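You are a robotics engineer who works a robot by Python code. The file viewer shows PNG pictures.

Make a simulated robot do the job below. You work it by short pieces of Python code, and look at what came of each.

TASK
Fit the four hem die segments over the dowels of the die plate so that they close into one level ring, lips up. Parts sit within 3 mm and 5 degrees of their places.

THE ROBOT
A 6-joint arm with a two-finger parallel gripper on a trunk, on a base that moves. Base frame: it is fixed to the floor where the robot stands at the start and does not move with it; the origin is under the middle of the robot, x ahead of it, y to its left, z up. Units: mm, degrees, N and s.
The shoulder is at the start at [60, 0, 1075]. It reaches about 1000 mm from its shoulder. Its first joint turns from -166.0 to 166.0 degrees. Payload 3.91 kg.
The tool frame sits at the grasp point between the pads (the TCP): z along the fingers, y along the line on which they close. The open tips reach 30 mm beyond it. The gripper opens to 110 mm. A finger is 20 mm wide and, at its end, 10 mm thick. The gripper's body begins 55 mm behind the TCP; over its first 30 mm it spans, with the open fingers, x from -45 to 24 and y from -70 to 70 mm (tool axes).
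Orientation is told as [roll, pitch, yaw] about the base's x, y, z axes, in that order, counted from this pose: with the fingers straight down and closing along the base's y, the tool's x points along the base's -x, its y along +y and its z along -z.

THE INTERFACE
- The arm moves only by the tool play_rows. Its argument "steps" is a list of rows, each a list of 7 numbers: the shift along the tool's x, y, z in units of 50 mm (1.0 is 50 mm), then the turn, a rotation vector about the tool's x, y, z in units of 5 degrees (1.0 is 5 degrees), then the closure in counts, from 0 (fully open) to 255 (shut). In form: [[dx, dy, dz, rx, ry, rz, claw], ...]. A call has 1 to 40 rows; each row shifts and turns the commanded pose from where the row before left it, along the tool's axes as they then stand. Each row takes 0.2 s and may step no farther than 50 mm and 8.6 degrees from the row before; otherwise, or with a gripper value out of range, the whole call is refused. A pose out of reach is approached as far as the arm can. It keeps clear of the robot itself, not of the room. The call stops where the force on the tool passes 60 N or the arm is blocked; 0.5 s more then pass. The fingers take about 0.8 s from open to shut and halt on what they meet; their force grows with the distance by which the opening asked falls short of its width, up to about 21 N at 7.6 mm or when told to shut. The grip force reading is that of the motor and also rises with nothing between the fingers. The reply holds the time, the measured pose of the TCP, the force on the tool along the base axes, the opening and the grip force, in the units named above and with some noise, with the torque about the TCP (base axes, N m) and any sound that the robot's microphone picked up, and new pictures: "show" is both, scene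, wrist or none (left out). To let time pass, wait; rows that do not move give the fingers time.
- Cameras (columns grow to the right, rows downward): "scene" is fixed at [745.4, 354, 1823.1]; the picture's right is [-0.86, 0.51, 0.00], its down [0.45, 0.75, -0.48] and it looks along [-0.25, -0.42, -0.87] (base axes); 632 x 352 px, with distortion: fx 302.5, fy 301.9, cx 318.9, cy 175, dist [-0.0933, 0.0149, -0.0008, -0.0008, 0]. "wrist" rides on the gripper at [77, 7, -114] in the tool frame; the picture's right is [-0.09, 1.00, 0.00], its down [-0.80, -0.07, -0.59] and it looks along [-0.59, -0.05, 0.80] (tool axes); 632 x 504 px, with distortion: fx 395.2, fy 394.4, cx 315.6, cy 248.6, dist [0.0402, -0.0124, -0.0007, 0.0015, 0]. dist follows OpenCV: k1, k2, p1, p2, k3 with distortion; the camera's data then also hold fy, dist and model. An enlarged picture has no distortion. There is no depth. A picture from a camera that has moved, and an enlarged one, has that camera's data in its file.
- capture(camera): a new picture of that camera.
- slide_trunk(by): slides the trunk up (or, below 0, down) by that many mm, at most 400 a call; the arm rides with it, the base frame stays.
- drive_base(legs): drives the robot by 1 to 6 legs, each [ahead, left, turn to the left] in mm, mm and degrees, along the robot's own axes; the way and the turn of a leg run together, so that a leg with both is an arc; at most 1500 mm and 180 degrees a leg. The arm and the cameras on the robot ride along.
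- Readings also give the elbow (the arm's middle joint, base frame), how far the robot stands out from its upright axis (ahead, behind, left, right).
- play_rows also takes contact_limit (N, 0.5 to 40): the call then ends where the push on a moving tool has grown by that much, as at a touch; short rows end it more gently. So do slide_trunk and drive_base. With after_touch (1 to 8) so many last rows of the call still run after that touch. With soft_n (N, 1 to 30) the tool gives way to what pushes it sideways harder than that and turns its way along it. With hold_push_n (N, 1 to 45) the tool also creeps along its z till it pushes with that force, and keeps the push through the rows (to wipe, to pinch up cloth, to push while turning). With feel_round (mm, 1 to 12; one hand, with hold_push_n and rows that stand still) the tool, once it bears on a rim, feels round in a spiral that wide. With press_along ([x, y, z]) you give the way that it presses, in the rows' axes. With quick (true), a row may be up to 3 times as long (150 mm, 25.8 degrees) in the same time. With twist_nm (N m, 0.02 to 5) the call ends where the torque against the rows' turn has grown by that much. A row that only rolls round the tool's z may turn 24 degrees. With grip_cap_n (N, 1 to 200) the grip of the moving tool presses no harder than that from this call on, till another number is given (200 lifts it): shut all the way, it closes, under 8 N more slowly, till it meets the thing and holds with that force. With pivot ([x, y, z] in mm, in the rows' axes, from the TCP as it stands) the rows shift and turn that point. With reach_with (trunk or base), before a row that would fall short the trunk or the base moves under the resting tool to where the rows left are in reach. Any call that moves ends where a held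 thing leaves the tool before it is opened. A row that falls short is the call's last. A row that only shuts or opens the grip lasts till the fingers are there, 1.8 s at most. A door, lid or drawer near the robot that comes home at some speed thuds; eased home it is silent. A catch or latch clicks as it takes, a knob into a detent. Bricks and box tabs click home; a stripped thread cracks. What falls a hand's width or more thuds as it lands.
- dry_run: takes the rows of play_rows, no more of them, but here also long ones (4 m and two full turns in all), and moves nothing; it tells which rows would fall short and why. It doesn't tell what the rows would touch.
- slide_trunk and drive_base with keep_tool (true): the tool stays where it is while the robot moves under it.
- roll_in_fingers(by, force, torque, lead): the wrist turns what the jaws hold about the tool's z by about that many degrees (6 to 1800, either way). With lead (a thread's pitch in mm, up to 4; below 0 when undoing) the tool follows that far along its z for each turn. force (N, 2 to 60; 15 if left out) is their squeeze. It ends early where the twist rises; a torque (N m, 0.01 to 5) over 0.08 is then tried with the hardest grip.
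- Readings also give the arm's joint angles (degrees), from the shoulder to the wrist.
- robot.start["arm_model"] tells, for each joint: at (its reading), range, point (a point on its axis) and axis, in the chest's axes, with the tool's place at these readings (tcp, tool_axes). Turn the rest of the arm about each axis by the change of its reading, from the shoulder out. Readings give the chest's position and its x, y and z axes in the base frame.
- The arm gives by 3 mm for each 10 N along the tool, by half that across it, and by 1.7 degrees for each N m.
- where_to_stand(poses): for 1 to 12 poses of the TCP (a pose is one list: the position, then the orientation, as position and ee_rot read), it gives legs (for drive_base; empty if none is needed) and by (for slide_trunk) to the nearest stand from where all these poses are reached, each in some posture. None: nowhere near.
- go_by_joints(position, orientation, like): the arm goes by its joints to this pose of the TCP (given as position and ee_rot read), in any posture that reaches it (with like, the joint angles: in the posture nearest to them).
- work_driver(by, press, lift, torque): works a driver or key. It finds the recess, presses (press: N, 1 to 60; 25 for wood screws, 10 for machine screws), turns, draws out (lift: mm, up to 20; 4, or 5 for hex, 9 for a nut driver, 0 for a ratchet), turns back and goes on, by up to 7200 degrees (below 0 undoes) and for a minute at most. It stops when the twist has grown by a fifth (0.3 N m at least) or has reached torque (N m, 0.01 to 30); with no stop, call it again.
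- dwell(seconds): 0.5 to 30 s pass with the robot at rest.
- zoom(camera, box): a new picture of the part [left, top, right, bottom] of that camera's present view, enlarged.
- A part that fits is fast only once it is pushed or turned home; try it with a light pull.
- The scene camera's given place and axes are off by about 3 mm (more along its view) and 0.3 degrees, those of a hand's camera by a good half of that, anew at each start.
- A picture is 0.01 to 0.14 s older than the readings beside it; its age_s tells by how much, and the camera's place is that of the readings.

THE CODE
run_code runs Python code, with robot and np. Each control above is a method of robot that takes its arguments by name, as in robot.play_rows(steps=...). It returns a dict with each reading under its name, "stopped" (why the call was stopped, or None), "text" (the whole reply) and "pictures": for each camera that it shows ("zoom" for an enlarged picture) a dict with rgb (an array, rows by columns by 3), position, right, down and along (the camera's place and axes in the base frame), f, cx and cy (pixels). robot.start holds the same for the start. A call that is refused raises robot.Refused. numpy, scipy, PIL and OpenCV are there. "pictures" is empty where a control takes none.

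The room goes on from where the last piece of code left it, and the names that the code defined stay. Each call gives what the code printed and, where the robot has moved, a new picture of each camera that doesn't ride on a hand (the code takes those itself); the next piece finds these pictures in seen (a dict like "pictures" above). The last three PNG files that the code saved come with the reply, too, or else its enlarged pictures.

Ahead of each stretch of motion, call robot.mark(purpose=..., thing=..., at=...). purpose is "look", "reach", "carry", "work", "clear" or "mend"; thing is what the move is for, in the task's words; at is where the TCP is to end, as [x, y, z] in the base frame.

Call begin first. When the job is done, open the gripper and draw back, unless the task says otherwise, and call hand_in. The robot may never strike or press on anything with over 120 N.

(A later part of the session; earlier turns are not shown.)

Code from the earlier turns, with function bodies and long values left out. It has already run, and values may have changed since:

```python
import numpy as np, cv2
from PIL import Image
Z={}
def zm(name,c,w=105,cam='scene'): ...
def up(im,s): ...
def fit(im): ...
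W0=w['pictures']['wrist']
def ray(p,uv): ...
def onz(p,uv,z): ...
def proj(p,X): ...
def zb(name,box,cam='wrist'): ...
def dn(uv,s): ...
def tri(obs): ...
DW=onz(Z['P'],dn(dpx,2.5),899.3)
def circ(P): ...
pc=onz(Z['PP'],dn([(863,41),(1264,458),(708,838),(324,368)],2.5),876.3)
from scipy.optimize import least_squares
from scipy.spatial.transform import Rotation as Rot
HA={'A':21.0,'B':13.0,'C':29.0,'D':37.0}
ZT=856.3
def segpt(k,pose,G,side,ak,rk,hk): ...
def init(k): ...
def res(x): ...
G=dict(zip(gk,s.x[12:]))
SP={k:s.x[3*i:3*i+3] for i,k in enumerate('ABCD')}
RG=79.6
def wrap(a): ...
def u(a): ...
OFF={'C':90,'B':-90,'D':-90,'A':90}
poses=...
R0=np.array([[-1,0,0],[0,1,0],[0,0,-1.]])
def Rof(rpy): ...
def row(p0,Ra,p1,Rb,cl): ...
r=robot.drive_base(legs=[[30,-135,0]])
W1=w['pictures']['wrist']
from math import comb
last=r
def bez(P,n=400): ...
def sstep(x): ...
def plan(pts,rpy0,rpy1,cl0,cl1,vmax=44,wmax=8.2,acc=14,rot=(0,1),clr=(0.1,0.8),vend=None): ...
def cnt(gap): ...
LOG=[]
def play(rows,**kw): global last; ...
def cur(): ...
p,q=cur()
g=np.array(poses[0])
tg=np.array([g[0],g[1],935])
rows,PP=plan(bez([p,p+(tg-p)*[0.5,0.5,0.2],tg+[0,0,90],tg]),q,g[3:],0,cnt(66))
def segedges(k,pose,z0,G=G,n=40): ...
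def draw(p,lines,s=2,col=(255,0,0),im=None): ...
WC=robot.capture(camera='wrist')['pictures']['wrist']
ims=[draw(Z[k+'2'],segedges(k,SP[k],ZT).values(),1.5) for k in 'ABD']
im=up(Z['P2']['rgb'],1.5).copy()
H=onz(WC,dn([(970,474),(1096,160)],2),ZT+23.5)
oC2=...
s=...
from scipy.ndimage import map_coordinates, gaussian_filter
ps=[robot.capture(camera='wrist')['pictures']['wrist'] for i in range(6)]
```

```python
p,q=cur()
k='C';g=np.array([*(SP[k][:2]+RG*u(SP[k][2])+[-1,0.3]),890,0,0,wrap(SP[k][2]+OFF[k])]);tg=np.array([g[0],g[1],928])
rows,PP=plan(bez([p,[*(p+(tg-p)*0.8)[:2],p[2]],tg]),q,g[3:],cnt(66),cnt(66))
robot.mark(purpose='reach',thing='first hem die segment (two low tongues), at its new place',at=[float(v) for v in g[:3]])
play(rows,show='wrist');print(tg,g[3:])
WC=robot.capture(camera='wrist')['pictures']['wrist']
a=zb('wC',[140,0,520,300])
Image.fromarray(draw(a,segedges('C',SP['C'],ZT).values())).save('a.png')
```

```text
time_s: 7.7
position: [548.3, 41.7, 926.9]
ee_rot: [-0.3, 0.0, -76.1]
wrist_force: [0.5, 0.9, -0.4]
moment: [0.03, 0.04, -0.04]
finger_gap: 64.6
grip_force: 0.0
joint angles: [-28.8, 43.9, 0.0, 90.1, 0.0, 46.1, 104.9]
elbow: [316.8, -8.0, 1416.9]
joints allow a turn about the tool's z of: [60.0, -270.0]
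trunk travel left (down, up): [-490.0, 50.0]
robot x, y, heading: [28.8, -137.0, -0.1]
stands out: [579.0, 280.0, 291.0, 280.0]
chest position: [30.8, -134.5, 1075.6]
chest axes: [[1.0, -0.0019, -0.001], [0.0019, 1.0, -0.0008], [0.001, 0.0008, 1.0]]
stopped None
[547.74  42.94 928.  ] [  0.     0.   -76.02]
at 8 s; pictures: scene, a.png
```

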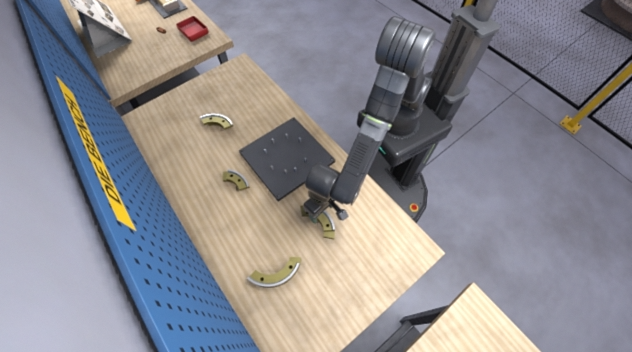

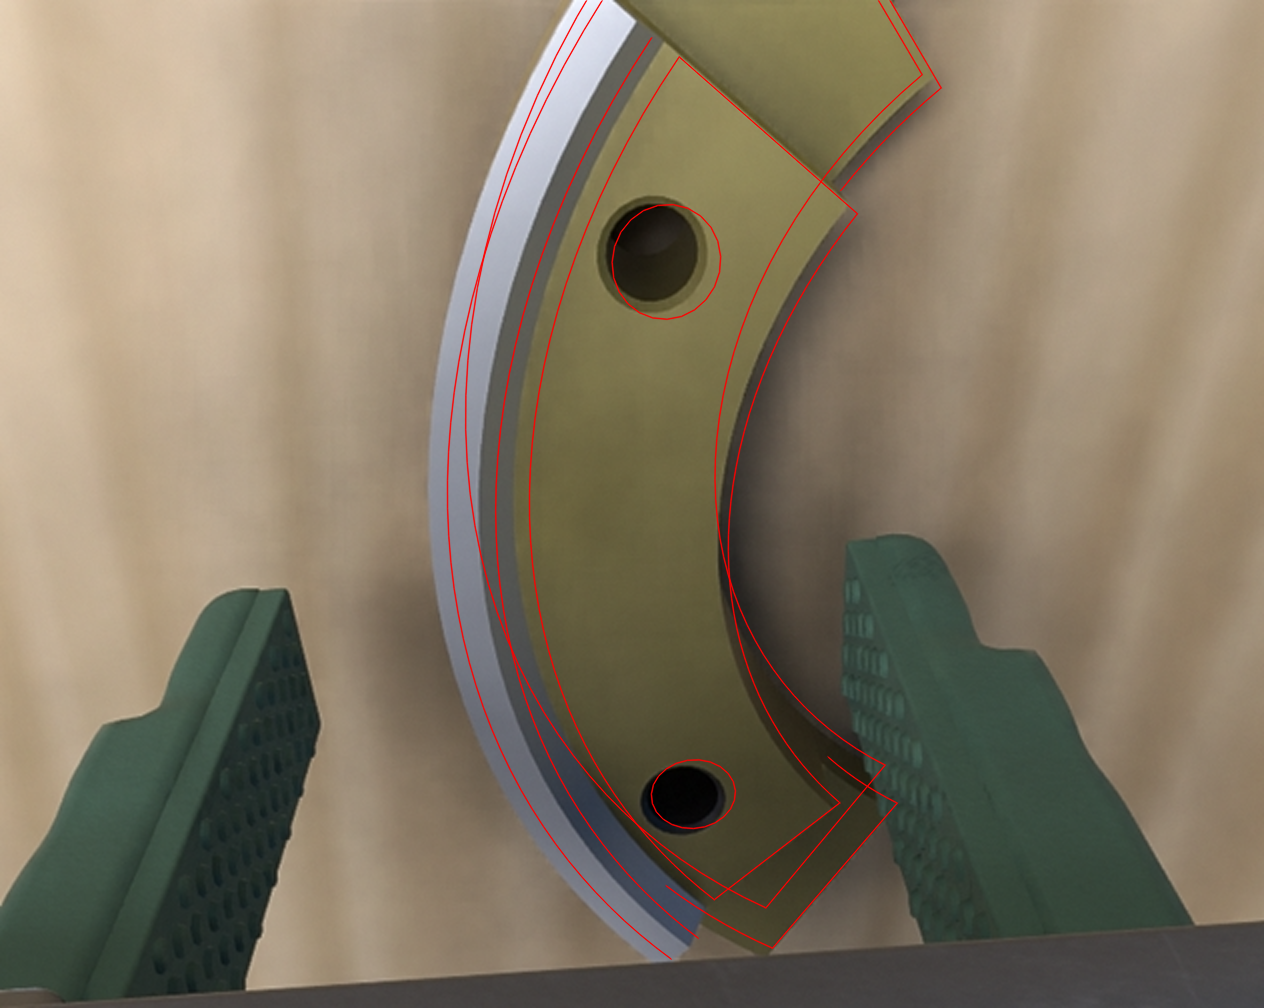

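```python
def T_of(x):
    T=np.eye(4);T[:3,:3]=Rot.from_euler('zyx',[x[3],x[4],x[5]],degrees=True).as_matrix();T[:3,3]=x[:3];return T
def app(T,X): return np.asarray(X)@T[:3,:3].T+T[:3,3]
def local(k): return segedges(k,[-RG,0,0],0,n=70)   # origin: grasp point, bottom face; x radial outward
def occl(p):
    im=p['rgb'].astype(float);im=gaussian_filter(im,(1,1,0))
    m=(im[...,1]>1.22*im[...,0]+2)&(im[...,1]>im[...,2]*0.98)
    if p['position'][2]<1700:
        h,w=m.shape;vv,uu=np.mgrid[:h,:w];x=(uu-p['cx'])/p['f'];y=(vv-p['cy'])/p['f']
        m|= y>0.100-0.0655*x
    return cv2.dilate(cv2.morphologyEx(m.astype(np.uint8),cv2.MORPH_OPEN,np.ones((3,3))),np.ones((9,9)))>0
def fitseg(k,pics,x0,free=(0,1,2,3),keys=None,rng=(10,6,4,3,2.5),verbose=True):
    E=local(k);keys=keys or ['it','lb','lt','ot','e0','e1','h0','h1']
    x=np.array(x0,float);free=list(free)
    ims=[np.sqrt(gaussian_filter(p['rgb'].astype(float),(0.7,0.7,0))+4) for p in pics];ms=[occl(p) for p in pics]
    for R in rng:
        data=[]
        for p,im,m in zip(pics,ims,ms):
            Xs=[];Q=[];N=[]
            for e in keys:
                if e not in E: continue
                X=E[e];qq=proj(p,app(T_of(x),X));t=np.gradient(qq,axis=0);t/=np.linalg.norm(t,axis=1,keepdims=True);n=np.c_[-t[:,1],t[:,0]]
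                ss=np.arange(-R,R+0.01,0.25)
                for i in range(1,len(X)-1):
                    a,b=qq[i]
                    if not(4<a<im.shape[1]-5 and 4<b<im.shape[0]-5) or m[int(b),int(a)]: continue
                    pts=qq[i]+ss[:,None]*n[i]
                    pr=np.stack([np.mean([map_coordinates(im[...,c],[pts[:,1]+o*t[i,1],pts[:,0]+o*t[i,0]],order=1,mode='nearest') for o in(-1,0,1)],0) for c in range(3)],1)
                    gm=np.linalg.norm(gaussian_filter(np.gradient(pr,0.25,axis=0),(2,0)),axis=1)
                    pk=[j for j in range(1,len(ss)-1) if gm[j]>=gm[j-1] and gm[j]>gm[j+1] and gm[j]>max(0.15,0.2*gm.max())]
                    if not pk: continue
                    j=min(pk,key=lambda j:abs(ss[j])) if R<=4 else max(pk,key=lambda j:gm[j]*np.exp(-(ss[j]/R)**2))
                    d=ss[j]+0.25*0.5*(gm[j-1]-gm[j+1])/(gm[j-1]-2*gm[j]+gm[j+1])
                    Xs.append(X[i]);Q.append(qq[i]+d*n[i]);N.append(n[i])
            data.append((p,np.array(Xs),np.array(Q),np.array(N)))
        def f(v):
            y=x.copy();y[free]=v
            return np.concatenate([((proj(p,app(T_of(y),X))-Q)*N).sum(1) for p,X,Q,N in data])
        s=least_squares(f,x[free],loss='cauchy',f_scale=max(0.5,R/5));x[free]=s.x
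    if verbose: print('fit',k,x,'n',len(s.fun),'med',np.median(np.abs(s.fun)).round(2))
    return x
def drawfit(k,p,x,s=2,keys=None,**kw):
    E=local(k);return draw(p,[app(T_of(x),E[e]) for e in (keys or E) if e in E],s,**kw)
def xof(pose,z): return np.array([*(pose[:2]+RG*u(pose[2])),z,pose[2],0,0])
xs=fitseg('C',[Z['C2']],xof(SP['C'],ZT),free=(0,1,3),rng=(4,3))
x=fitseg('C',[Z['wC']],xof(SP['C'],ZT)+[-1.6,-0.5,0,0,0,0])
x6=fitseg('C',[Z['wC']],x,free=range(6),rng=(4,3,2.5))
im=drawfit('C',Z['wC'],x)
p,q=cur();Rt=Rof(q)
fing=[p+np.array([[10,s_*32.3,-10],[10,s_*32.3,30],[-10,s_*32.3,30],[-10,s_*32.3,-10]])@Rt.T for s_ in(-1,1)]
Image.fromarray(draw(Z['wC'],fing,im=im,col=(255,255,0))).save('a.png')
def camT(p):
    T=np.eye(4);M=np.c_[p['right'],p['down'],p['along']];U,_,V=np.linalg.svd(M);T[:3,:3]=U@V;T[:3,3]=p['position'];return T
def toolT(r):
    T=np.eye(4);T[:3,:3]=Rof(r['ee_rot']);T[:3,3]=r['position'];return T
np.set_printoptions(precision=4)
for r_,w_ in [(robot.start,W0),(r,W1),(LOG[0],LOG[0]['pictures']['wrist']),(LOG[1],LOG[1]['pictures']['wrist']),(LOG[1],Z['wC'])]:
    M=np.linalg.inv(toolT(r_))@camT(w_);print(M[:3,3],M[:3,0],M[:3,2])
np.set_printoptions(precision=2)
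```

```text
fit C [ 548.8    42.56  856.3  -166.09    0.      0.  ] n 333 med 0.21
fit C [ 546.7    44.17  860.48 -166.01    0.      0.  ] n 330 med 0.14
fit C [ 546.48   44.2   860.77 -165.97    0.53    0.01] n 330 med 0.15
[  77.5978    6.3977 -113.2537] [-0.0877  0.9961  0.0019] [-0.5942 -0.0538  0.8025]
[  77.1103    6.8641 -113.6538] [-0.087   0.9962 -0.0018] [-0.594  -0.0504  0.8029]
[  77.3021    6.2715 -113.5892] [-0.0867  0.9962  0.0003] [-0.5922 -0.0518  0.8041]
[  78.2824    6.0955 -115.8335] [-0.0877  0.9961 -0.0023] [-0.5942 -0.0505  0.8028]
[  78.2824    6.0955 -115.8335] [-0.0877  0.9961 -0.0023] [-0.5942 -0.0505  0.8028]
at 8 s; pictures: a.png
```

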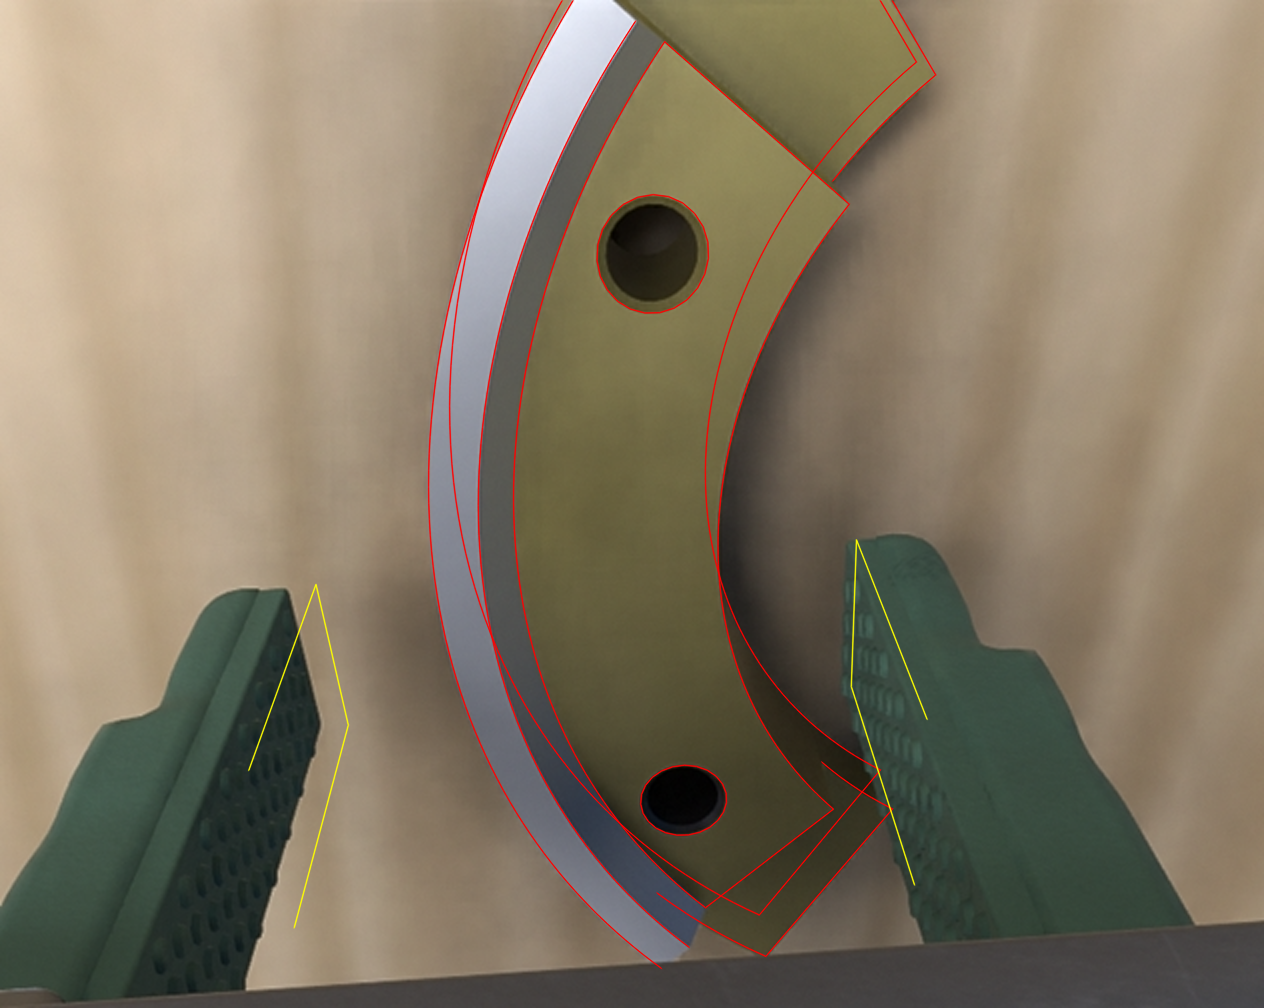

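```python
Ms=[np.linalg.inv(toolT(r_))@camT(w_) for r_,w_ in [(robot.start,W0),(r,W1),(LOG[0],LOG[0]['pictures']['wrist']),(LOG[1],LOG[1]['pictures']['wrist'])]]
MN=np.eye(4);MN[:3,:3]=Rot.from_matrix([m[:3,:3] for m in Ms]).mean().as_matrix();MN[:3,3]=[77.3,6.65,-114.0]
def tool_from(p): return camT(p)@np.linalg.inv(MN)
def pose_of(T): return T[:3,3].copy(),Rot.from_matrix(T[:3,:3]@R0.T).as_euler('xyz',degrees=True)
print(pose_of(tool_from(WC)),pose_of(tool_from(LOG[0]['pictures']['wrist'])),pose_of(tool_from(W1)))
a=zb('f1',[190,160,290,240]);b=zb('f2',[350,145,450,225])
Image.fromarray(np.hstack([up(a['rgb'],1.5),up(b['rgb'],1.5)])).save('a.png')
Image.fromarray(np.hstack([up(W0['rgb'][160:240,130:210],10),up(W0['rgb'][140:220,420:500],10)])).save('b.png')
c_=zb('sf',[285,185,365,245],'scene')
T=tool_from(WC)
fing=[app(T,np.array([[10,s_*32.3,-10],[10,s_*32.3,30],[-10,s_*32.3,30],[-10,s_*32.3,-10]])) for s_ in(-1,1)]+[app(T,np.array([[10,s_*32.3,30],[10,s_*42.3,30],[-10,s_*42.3,30],[-10,s_*32.3,30]])) for s_ in(-1,1)]
Image.fromarray(draw(c_,fing,3)).save('c.png')
```

```text
(array([547.71,  42.49, 928.78]), array([ -0.2 ,  -0.04, -76.12])) (array([471.55,  20.64, 934.85]), array([  0.07,   0.11, -67.37])) (array([ 312.05, -525.41, 1133.68]), array([ 0.17,  0.07, -0.08]))
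at 8 s; pictures: a.png, b.png, c.png
```

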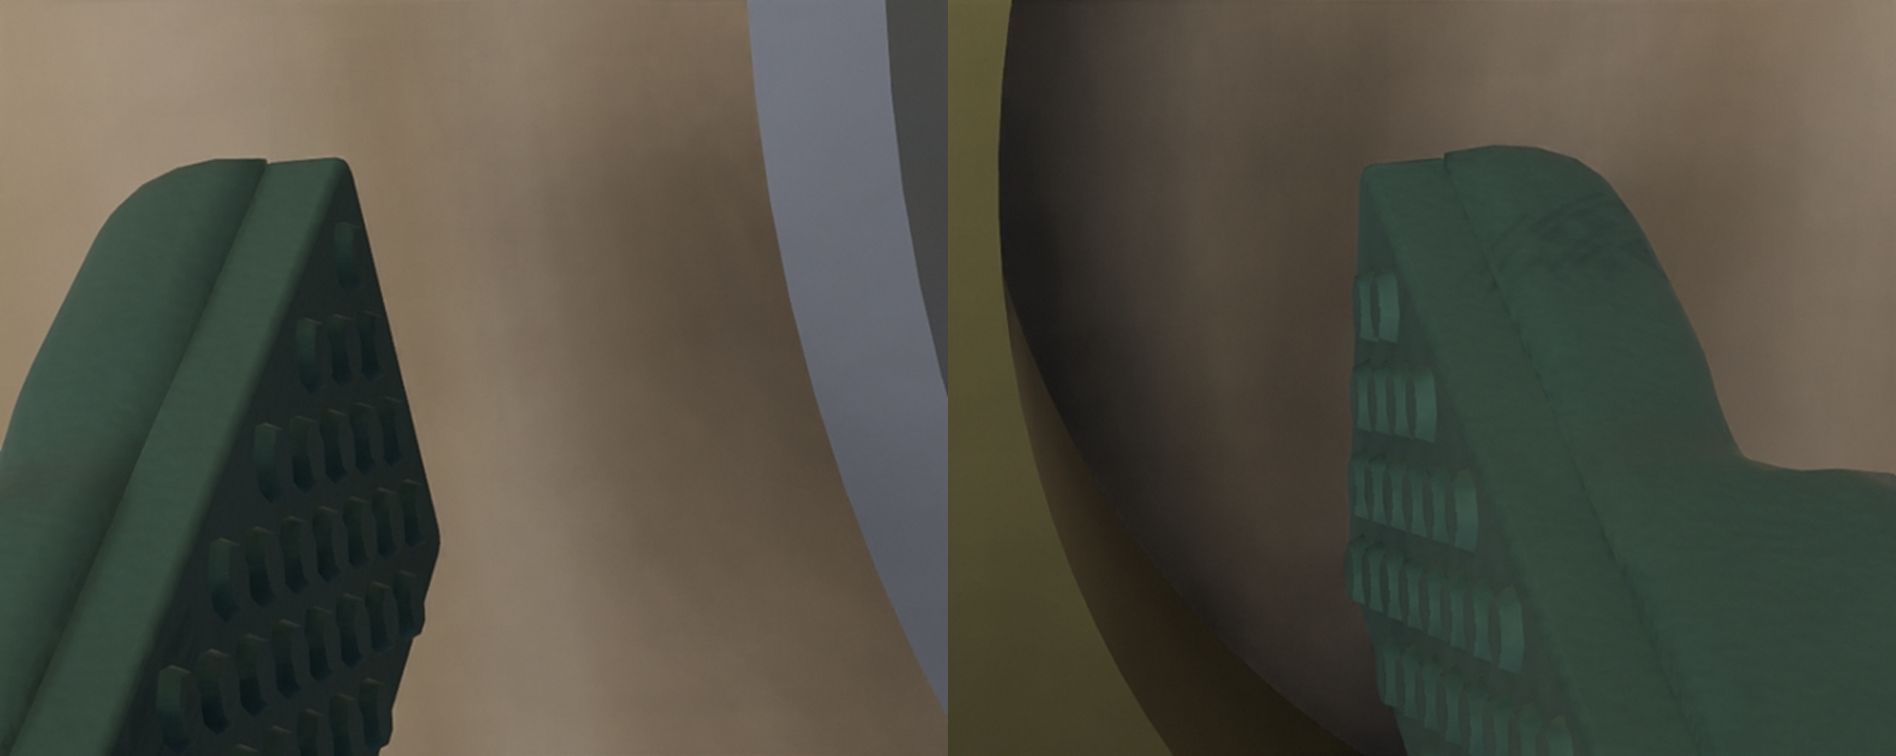

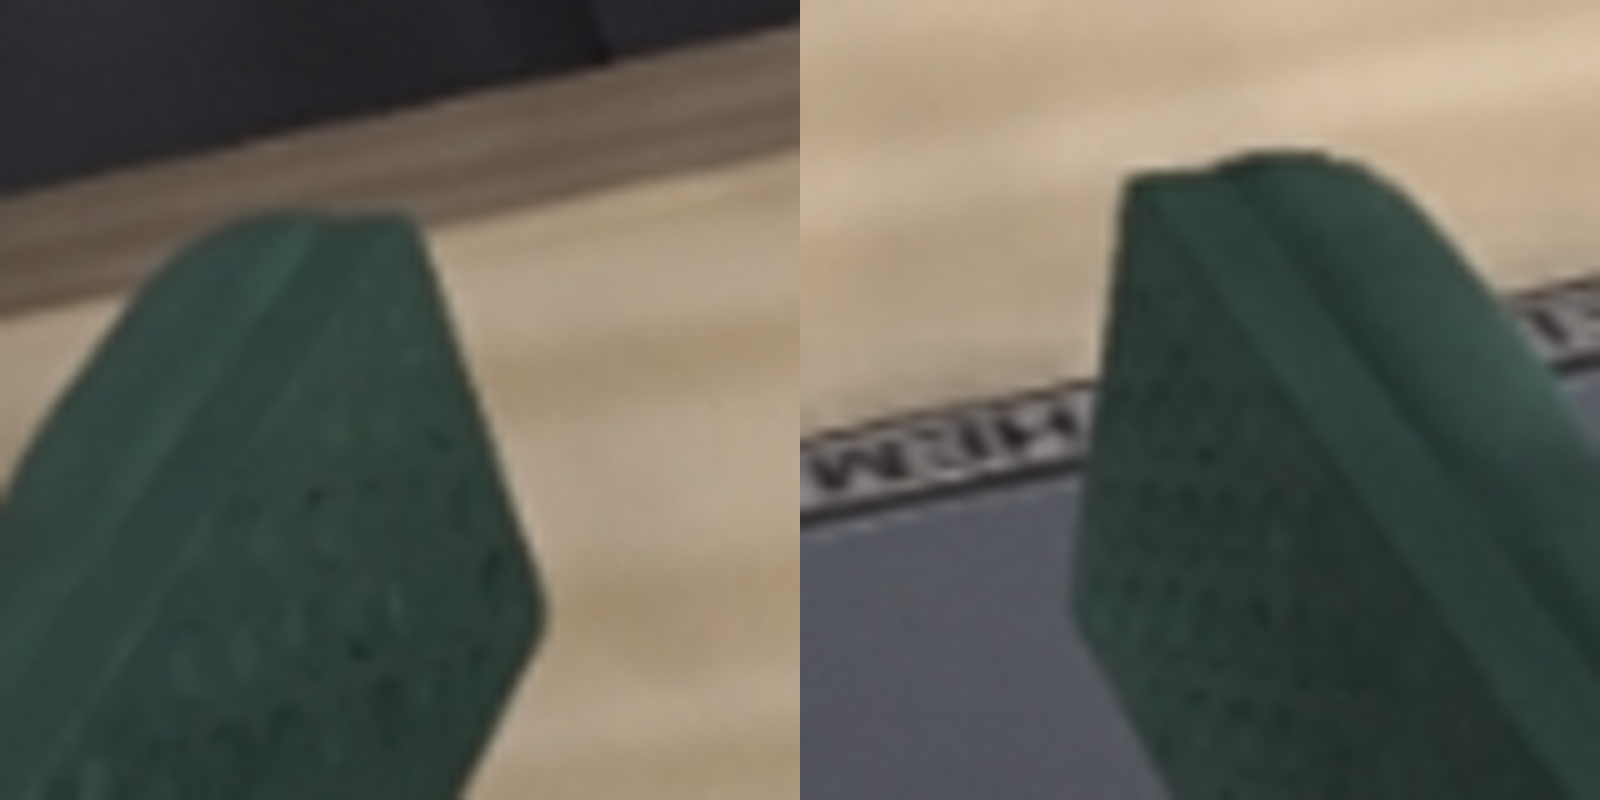

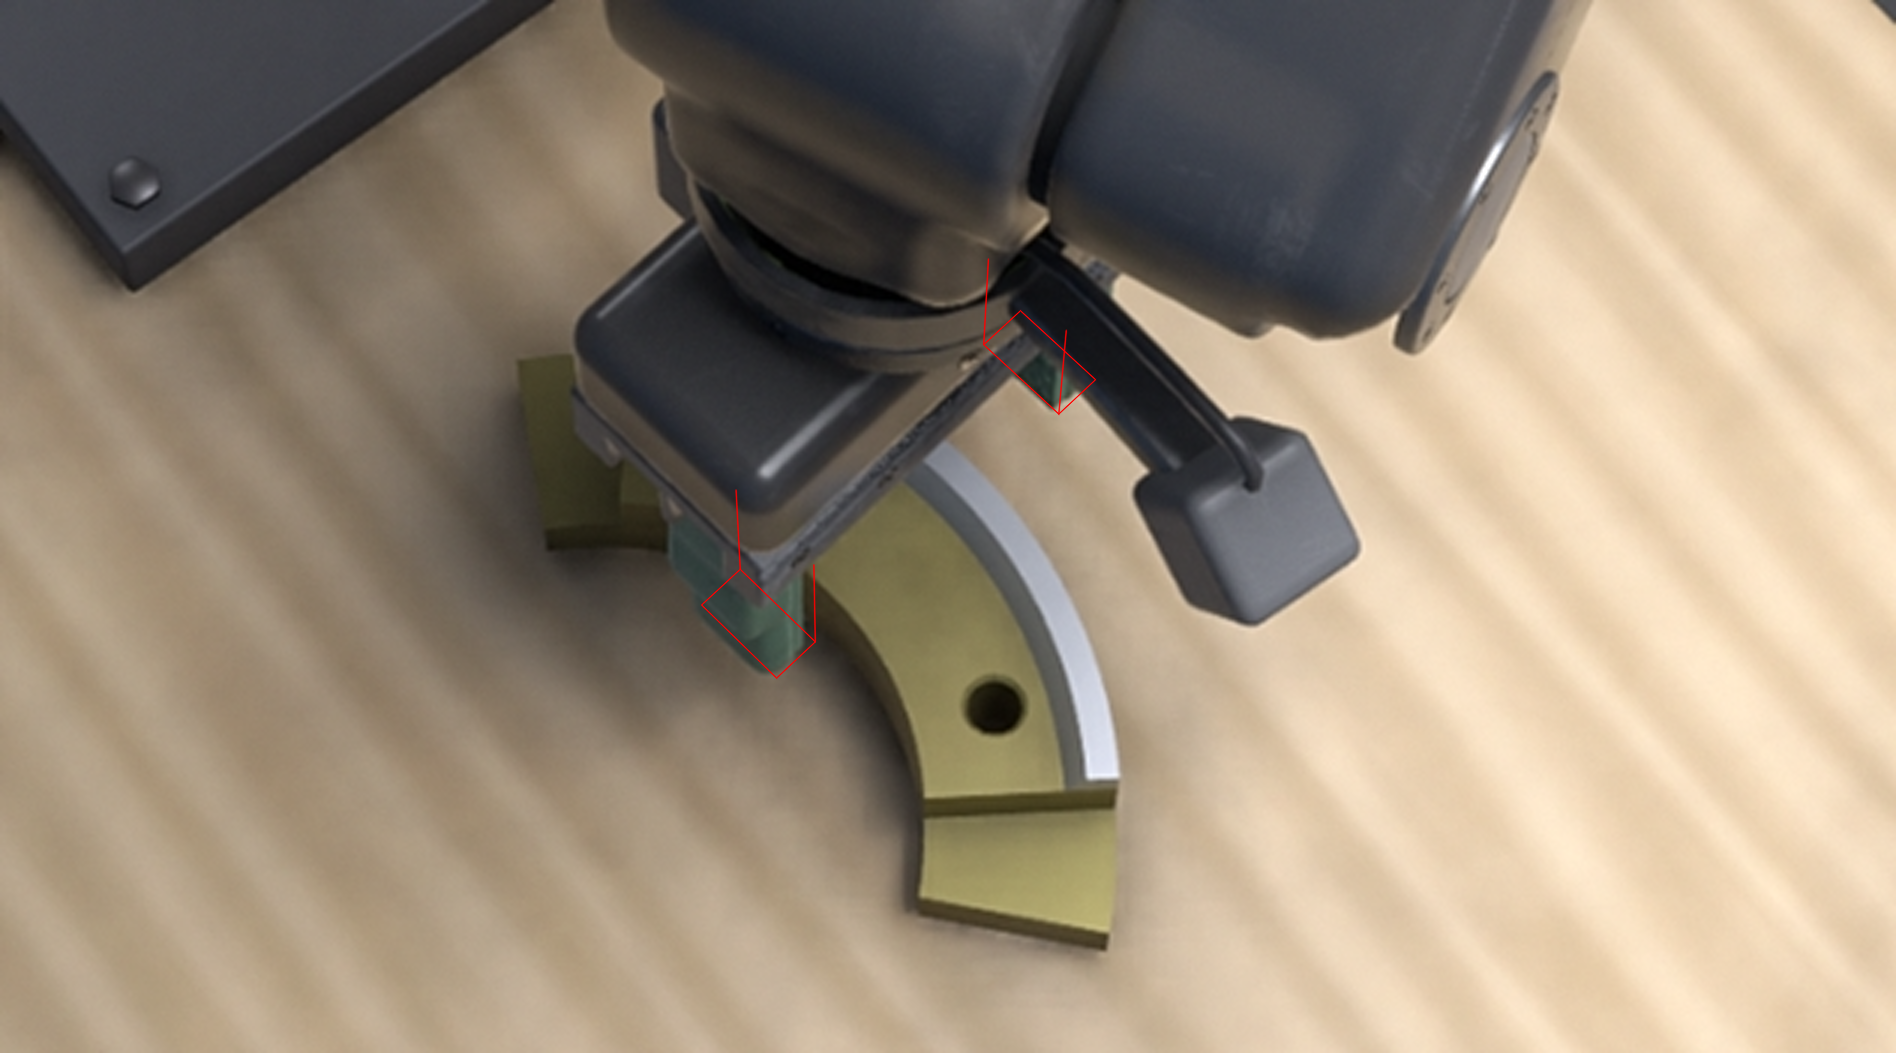

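```python
def withT(p,T):
    q_=dict(p);q_['position']=T[:3,3];q_['right'],q_['down'],q_['along']=T[:3,0],T[:3,1],T[:3,2];return q_
def mount(v):
    M=MN.copy();M[:3,3]+=v[:3];M[:3,:3]=Rot.from_rotvec(np.radians(v[3:6])).as_matrix()@MN[:3,:3];return M
fo=[(Z['f1'],dn((347,156),1.5),1,-1,64.6),(Z['f1'],dn((441,543),1.5),-1,-1,64.6),(Z['f2'],dn((1361-948,165),1.5),1,1,64.6),(Z['f2'],dn((1349-948,580),1.5),-1,1,64.6),
(W0,dn((414,212),10)+[130,160],1,-1,110),(W0,dn((553,615),10)+[130,160],-1,-1,110),(W0,dn((325,175),10)+[420,140],1,1,110),(W0,dn((268,615),10)+[420,140],-1,1,110)]
def fres(v): return np.concatenate([proj(withT(p_,mount(v)),[sx*v[7],sy*(gp/2+v[6]),v[8]])[0]-uv for p_,uv,sx,sy,gp in fo])
s=least_squares(lambda v:np.r_[fres(v)/0.3,v[:3]/2,v[3:6]/0.2,(v[6]-0.4)/0.4,(v[7]-10)/0.5,(v[8]-30)/0.4],[0,0,0,0,0,0,0.4,10,30]);print(s.x,fres(s.x))
MV=s.x[:6].copy()
def cal(p): return withT(p,tool_from(p)@mount(MV))
x=fitseg('C',[cal(Z['wC'])],xs+[0,0,2,0,0,0]);x6=fitseg('C',[cal(Z['wC'])],x,free=range(6),rng=(4,3,2.5))
fitseg('C',[cal(LOG[0]['pictures']['wrist'])],x,rng=(4,3,2))
print(tri([(cal(Z['w0a']),dn((730,801),2)),(Z['P'],dn((784,146),2.5))]),tri([(cal(Z['w0b']),dn((1124,894),2)),(Z['C'],dn((233,659-528),1.5))]))
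```

```text
[ 0.37  2.83 -1.75  0.28  0.19  0.11  1.11  9.88 30.07] [-0.58 -1.57  0.52  1.6  -0.17  1.58  0.01 -1.86  0.27 -0.32  0.39  0.4   0.51  0.54  0.55  0.85]
fit C [ 548.33   45.47  861.78 -166.14    0.      0.  ] n 330 med 0.16
fit C [ 547.97   45.58  862.29 -166.08    0.85    0.12] n 330 med 0.14
fit C [ 546.77   45.68  865.94 -166.64    0.      0.  ] n 27 med 0.39
(array([ 500.4 , -300.34,  899.06]), [0.02, 0.02]) (array([524.92, -47.21, 867.28]), [0.03, 0.03])
at 8 s; pictures: none, as the robot has not moved
```

```python
def now():
    w_=robot.capture(camera='wrist')['pictures']['wrist'];return pose_of(tool_from(w_))
p,q=now();tg=np.array([548.3,44.6,895])
rows,PP=plan(bez([p,[tg[0],tg[1],915],tg]),q,[0,0,-76.1],cnt(66),cnt(66),acc=10)
rows+=[[0,0,0,0,0,0,255]]
robot.mark(purpose='reach',thing='first hem die segment (two low tongues)',at=[float(v) for v in tg])
play(rows,show='wrist');print(now())
a=zb('gC',[140,0,520,300])
x=fitseg('C',[cal(a)],[548.3,45.4,861.5,-166.1,0,0]);x6=fitseg('C',[cal(a)],x,free=range(6),rng=(4,3,2.5))
Image.fromarray(drawfit('C',cal(a),x6)).save('a.png')
```

```text
time_s: 9.7
position: [548.0, 44.8, 894.7]
ee_rot: [0.3, -0.2, -76.1]
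wrist_force: [0.4, -1.5, 0.3]
moment: [-0.02, 0.08, 0.04]
finger_gap: 37.2
grip_force: 20.6
joint angles: [-29.2, 47.5, 0.0, 90.8, -0.2, 41.4, 105.2]
elbow: [336.8, 2.3, 1401.7]
joints allow a turn about the tool's z of: [60.0, -270.0]
trunk travel left (down, up): [-490.0, 50.0]
robot x, y, heading: [28.9, -137.0, -0.1]
stands out: [578.0, 280.0, 293.0, 280.0]
chest position: [31.1, -134.5, 1075.6]
chest axes: [[1.0, -0.002, -0.0013], [0.002, 1.0, -0.0008], [0.0013, 0.0008, 1.0]]
stopped None
(array([547.04,  44.01, 895.2 ]), array([  0.21,  -0.02, -76.17]))
fit C [ 547.09   44.69  861.44 -166.23    0.      0.  ] n 200 med 0.23
fit C [ 546.79   44.7   861.75 -166.16    0.77   -0.07] n 197 med 0.17
at 10 s; pictures: scene, a.png
```

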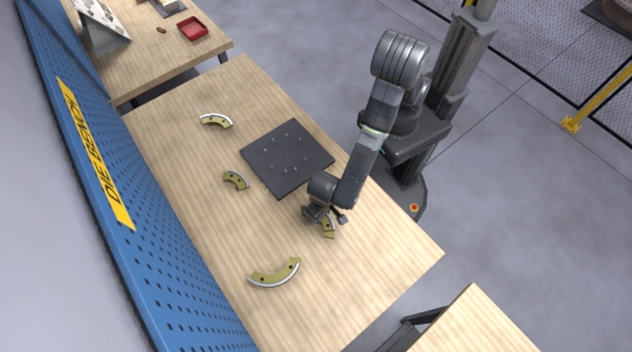

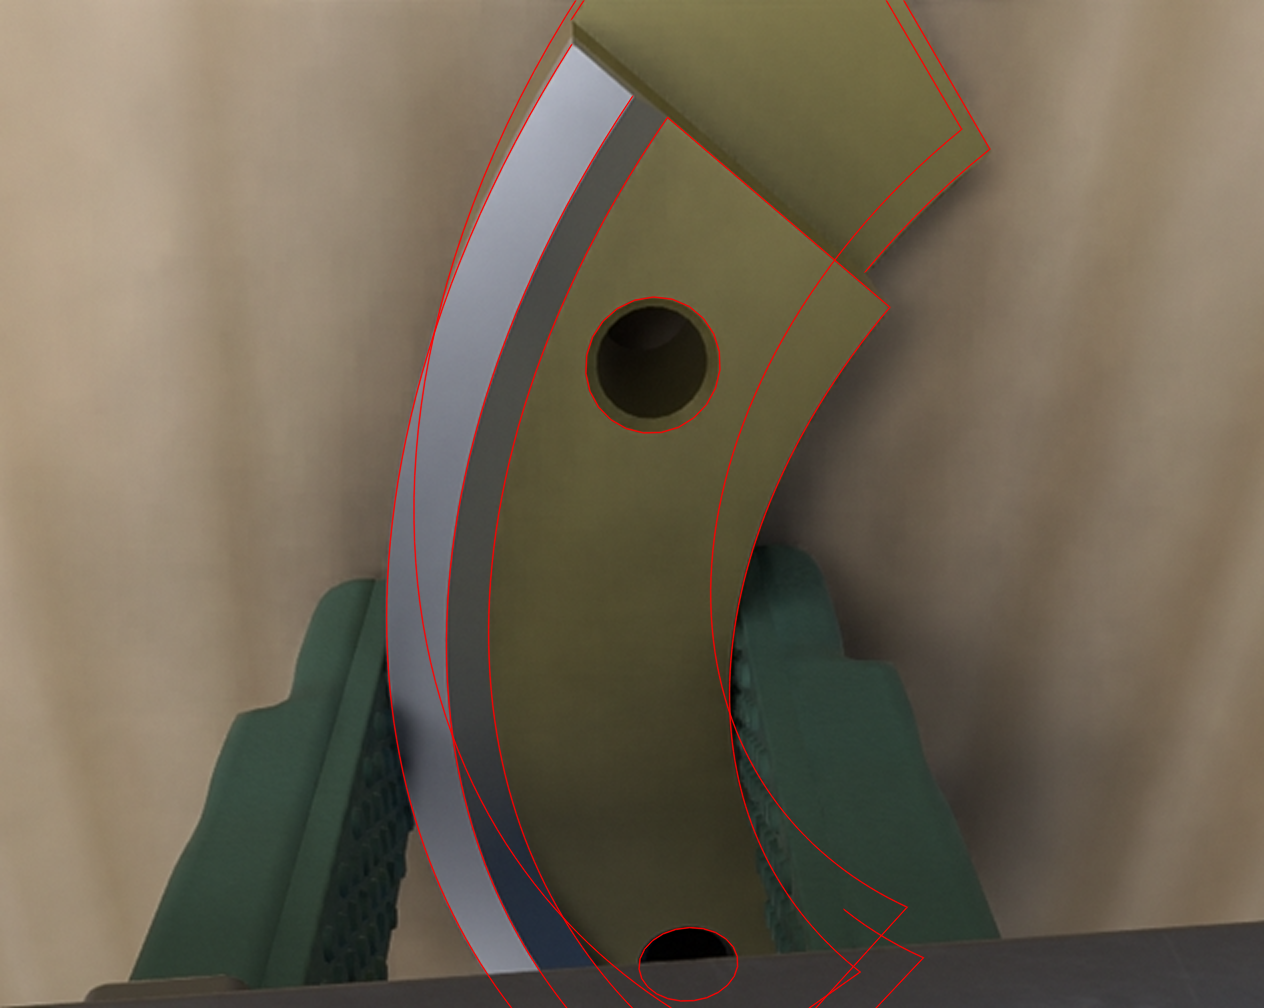

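```python
WG=last['pictures']['wrist']
def mkT(p,rpy):
    T=np.eye(4);T[:3,:3]=Rof(rpy);T[:3,3]=p;return T
def preview(WG,cands,D):
    im=up(WG['rgb'],2).copy()
    for (p_,y_),col in zip(cands,[(255,0,0),(0,0,255),(255,255,0),(255,0,255)]):
        cp=withT(WG,mkT(p_,[0,0,y_])@mount(MV))
        for i,qq in enumerate(proj(cp,D)):
            if np.abs(qq).max()<2000:
                o=tuple(int(v) for v in qq*2);cv2.circle(im,o,7,col,2);cv2.putText(im,str(i),(o[0]-25,o[1]),0,0.6,col,2)
    return im
g=np.array(poses[1])
Image.fromarray(preview(WG,[([g[0],g[1],z_],g[5]) for z_ in(955,975,995)],DW+[0,0,5])).save('a.png')
HIN={'C':np.linalg.inv(tool_from(WG))@T_of(x)};print(HIN)
```

```text
{'C': array([[ 0.  , -1.  , -0.  ,  0.66],
       [-1.  , -0.  ,  0.  ,  0.08],
       [-0.  ,  0.  , -1.  , 33.76],
       [ 0.  ,  0.  ,  0.  ,  1.  ]])}
at 10 s; pictures: a.png
```

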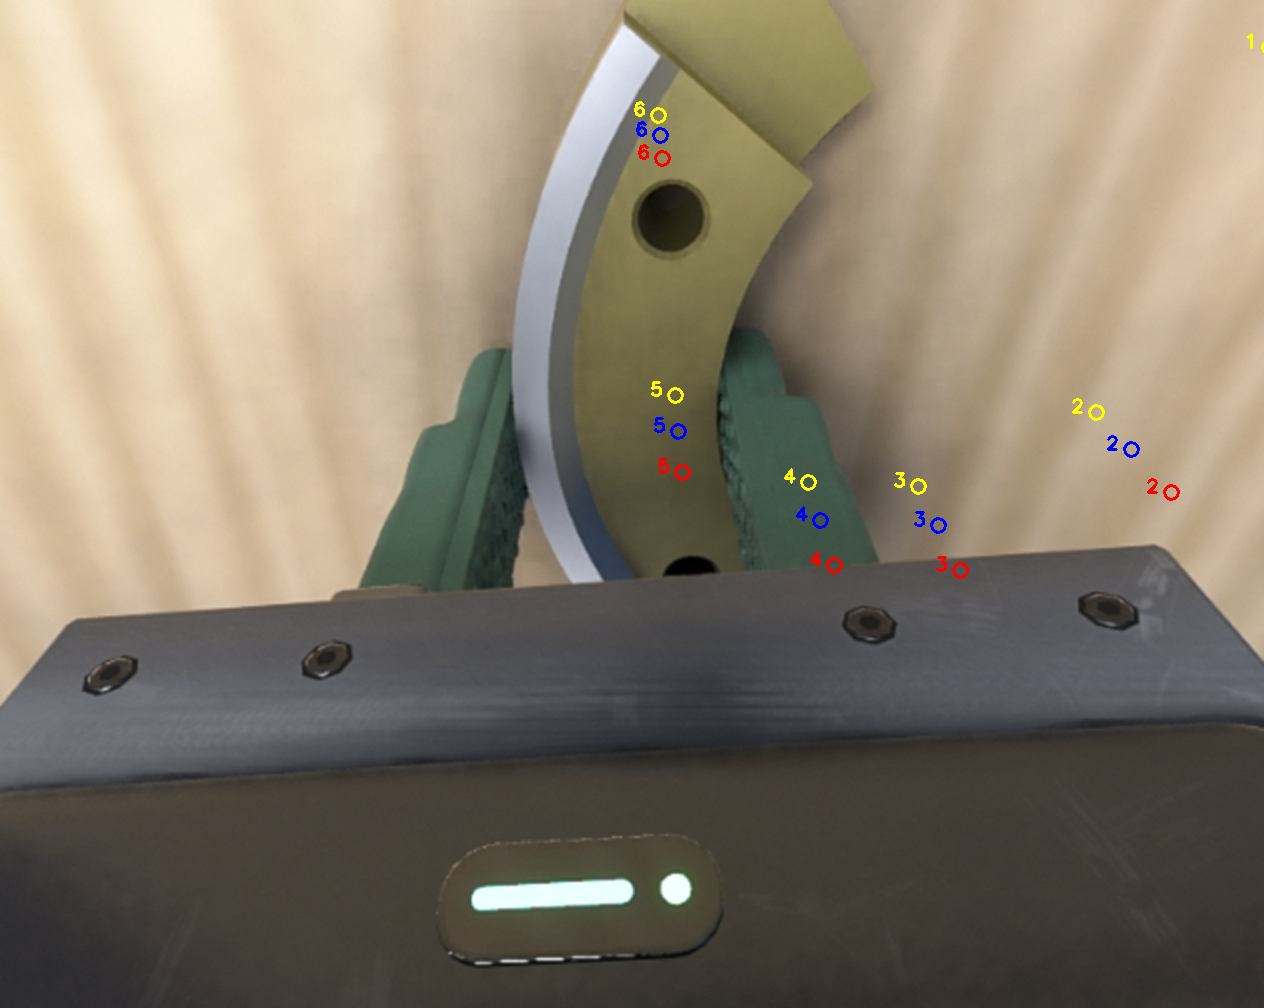

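```python
Image.fromarray(preview(WG,[([580,-240,965],g[5]),([570,-235,965],g[5]),([585,-255,960],g[5]),([560,-240,965],g[5]-10)],DW+[0,0,5])).save('a.png')
```

```text
at 10 s; pictures: a.png
```

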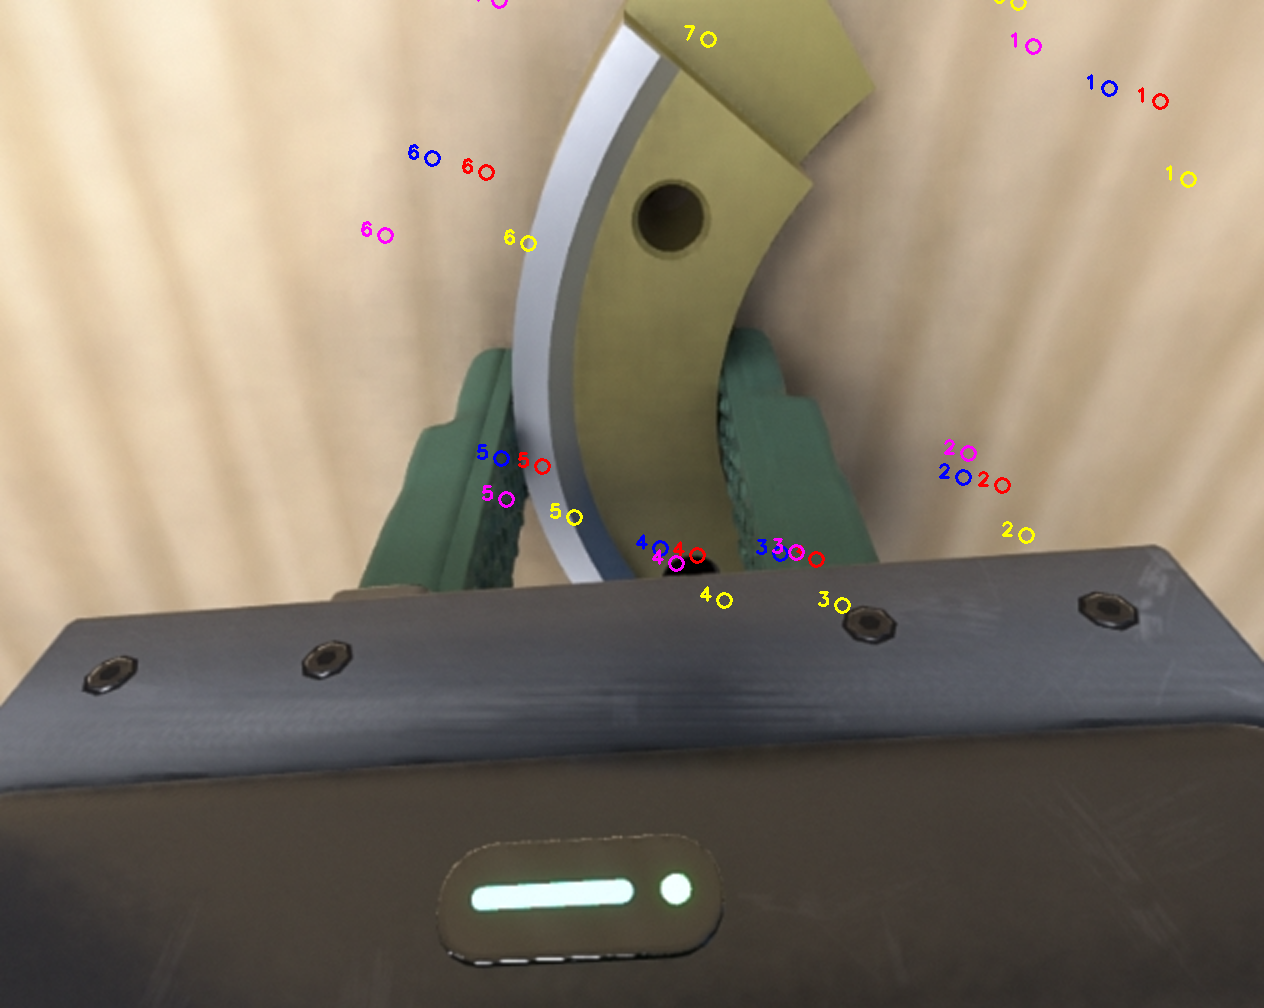

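```python
p,q=now();tg=np.array([581,-234,965.])
rows,PP=plan(bez([p,p+[0,0,50],p+[0,0,100],(p+tg)/2*[1,1,0]+[-10,0,985],tg+[-15,35,8],tg]),q,[0,0,g[5]],255,255,acc=11,rot=(0.06,1))
print(len(rows),PP[:,[0,1,2,5]],robot.dry_run(steps=rows)['text'])
robot.mark(purpose='carry',thing='first hem die segment onto its dowels of the die plate',at=[617.2,-243.6,914.0])
play(rows,show='wrist');print(now())
WH=robot.capture(camera='wrist')['pictures']['wrist']
a=zb('hC',[140,0,520,300])
def x_of(T): return np.r_[T[:3,3],Rot.from_matrix(T[:3,:3]).as_euler('zyx',degrees=True)]
x0=x_of(tool_from(WH)@HIN['C']);print(x0)
x=fitseg('C',[cal(a)],x0);x6=fitseg('C',[cal(a)],x,free=range(6),rng=(4,3,2.5))
im=drawfit('C',cal(WH),x6)
for qq in proj(cal(WH),DW+[0,0,5]): cv2.circle(im,tuple(int(round(v)) for v in (qq+0.5)*2-0.5),4,(255,0,0),1)
Image.fromarray(im).save('a.png')
```

```text
24 [[ 547.04   44.01  895.2   -76.17]
 [ 547.04   43.99  901.62  -76.17]
 [ 547.09   43.16  916.85  -75.51]
 [ 547.24   40.4   929.99  -70.41]
 [ 547.68   32.78  944.92  -63.34]
 [ 548.45   20.2   956.9   -55.32]
 [ 549.38    6.    964.69  -47.3 ]
 [ 550.38   -8.49  969.81  -39.28]
 [ 551.43  -22.86  973.25  -31.26]
 [ 552.52  -36.99  975.58  -23.24]
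 [ 553.65  -50.93  977.13  -15.22]
 [ 554.82  -64.72  978.09   -7.2 ]
 [ 556.05  -78.41  978.58    0.82]
 [ 557.34  -92.09  978.71    8.84]
 [ 558.72 -105.83  978.51   16.86]
 [ 560.2  -119.7   978.03   24.88]
 [ 561.81 -133.8   977.28   32.9 ]
 [ 563.59 -148.24  976.27   40.92]
 [ 565.6  -163.14  974.98   48.94]
 [ 567.93 -178.7   973.38   56.96]
 [ 570.77 -195.16  971.39   64.98]
 [ 574.   -210.8   969.2    72.1 ]
 [ 577.14 -222.95  967.2    77.25]
 [ 579.74 -230.85  965.69   80.44]
 [ 581.   -234.    965.     81.69]] every row is in reach
time_s: 15.7
position: [581.8, -232.6, 962.7]
ee_rot: [0.3, -0.1, 81.6]
wrist_force: [0.0, -0.2, -9.0]
moment: [-0.02, -0.05, 0.01]
finger_gap: 36.9
grip_force: 20.5
joint angles: [3.7, 41.1, 0.0, 86.9, 0.1, 52.1, -85.4]
elbow: [336.4, -153.5, 1433.2]
joints allow a turn about the tool's z of: [250.0, -80.0]
trunk travel left (down, up): [-490.0, 50.0]
robot x, y, heading: [28.8, -137.0, -0.1]
stands out: [613.0, 280.0, 280.0, 280.0]
chest position: [31.5, -135.1, 1074.9]
chest axes: [[1.0, -0.0019, -0.0019], [0.0019, 1.0, 0.0002], [0.0019, -0.0003, 1.0]]
stopped None
(array([ 581.42, -232.23,  964.59]), array([ 0.27, -0.02, 81.46]))
[ 581.08 -232.83  930.83   -8.59    0.06    0.01]
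fit C [ 581.12 -232.75  930.79   -8.61    0.06    0.01] n 194 med 0.23
fit C [ 581.34 -232.82  931.03   -8.56   -0.52   -0.11] n 190 med 0.17
at 16 s; pictures: scene, a.png
```

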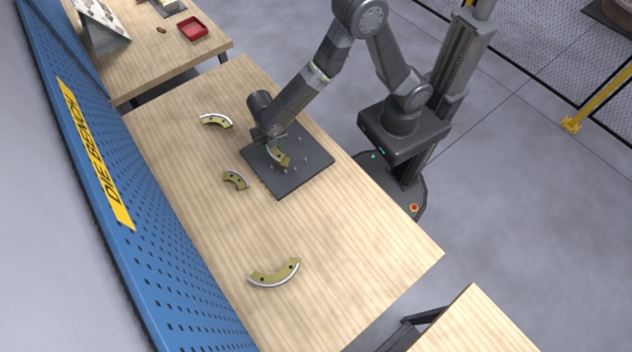

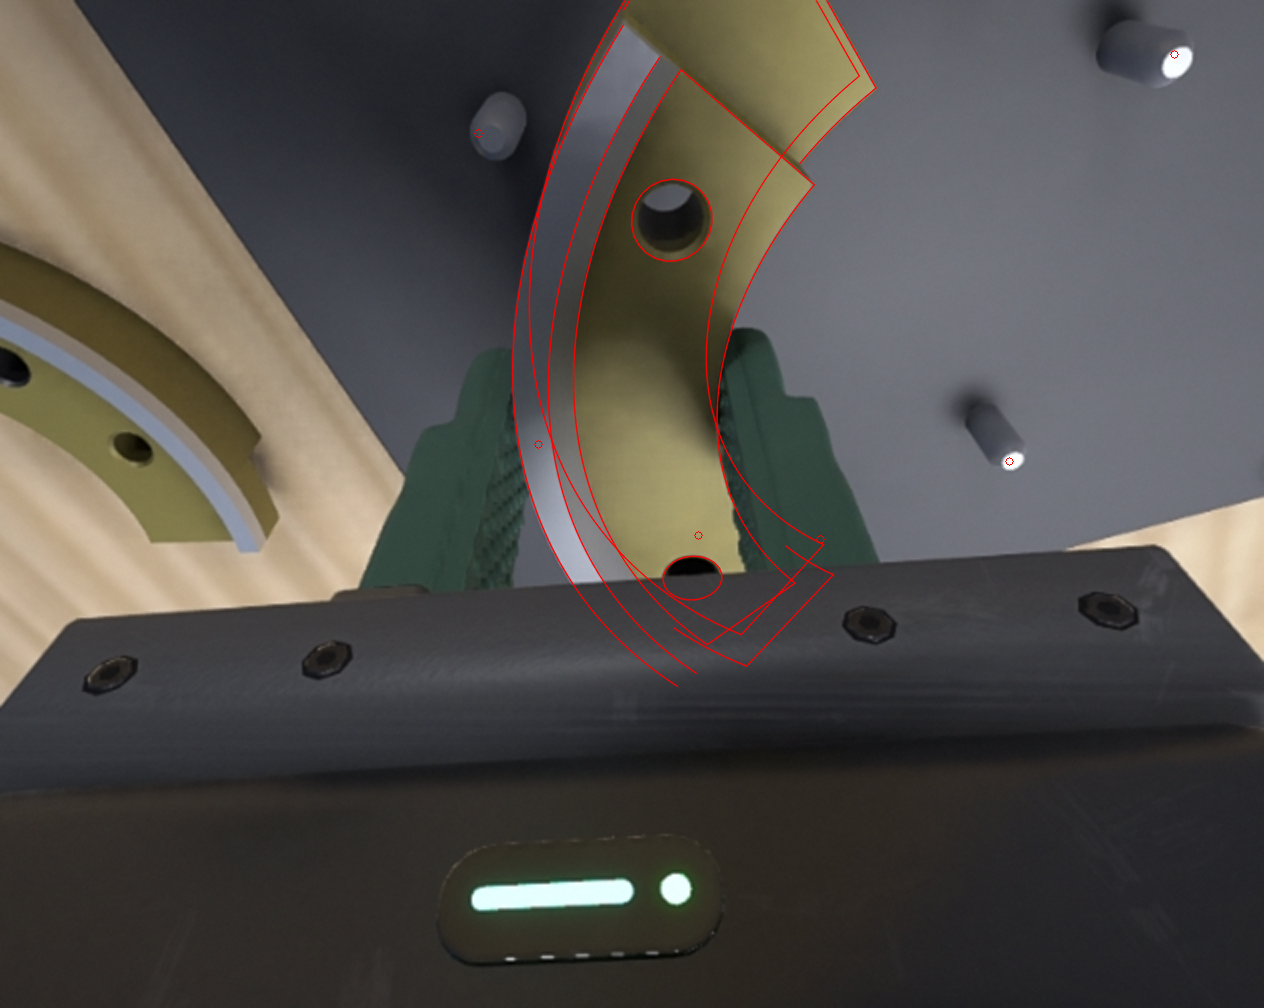

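```python
def zdow(tag,idx,D,W):
    ims=[]
    for i in idx:
        qq=proj(cal(W),D[i])[0];cx_=np.clip(qq[0],45,587);cy_=np.clip(qq[1],36,468)
        a=zb(f'{tag}{i}',[cx_-45,cy_-36,cx_+45,cy_+36]);ims.append(a['rgb']);print(i,proj(cal(a),D[i]))
    return np.hstack(ims)
Image.fromarray(zdow('dC',[6,1,2],DW+[0,0,4],WH)).save('a.png')
a=zm('sC',(283,152),90)
xs=fitseg('C',[a],x+[2,0,-4,0,0,0],free=(0,1,3),keys=['it','lb','lt','ot','e1','h1','t1'],rng=(8,6,4,3,2))
Image.fromarray(drawfit('C',a,xs,3)).save('b.png')
```

```text
6 [[315.87 250.71]]
1 [[316.28 185.59]]
2 [[317.43 252.36]]
sC {'f': 2092.8, 'cx': 566.5, 'cy': 336.2} (351, 632, 3)
fit C [ 583.78 -234.5   926.79   -8.53    0.06    0.01] n 187 med 0.19
at 16 s; pictures: a.png, b.png
```

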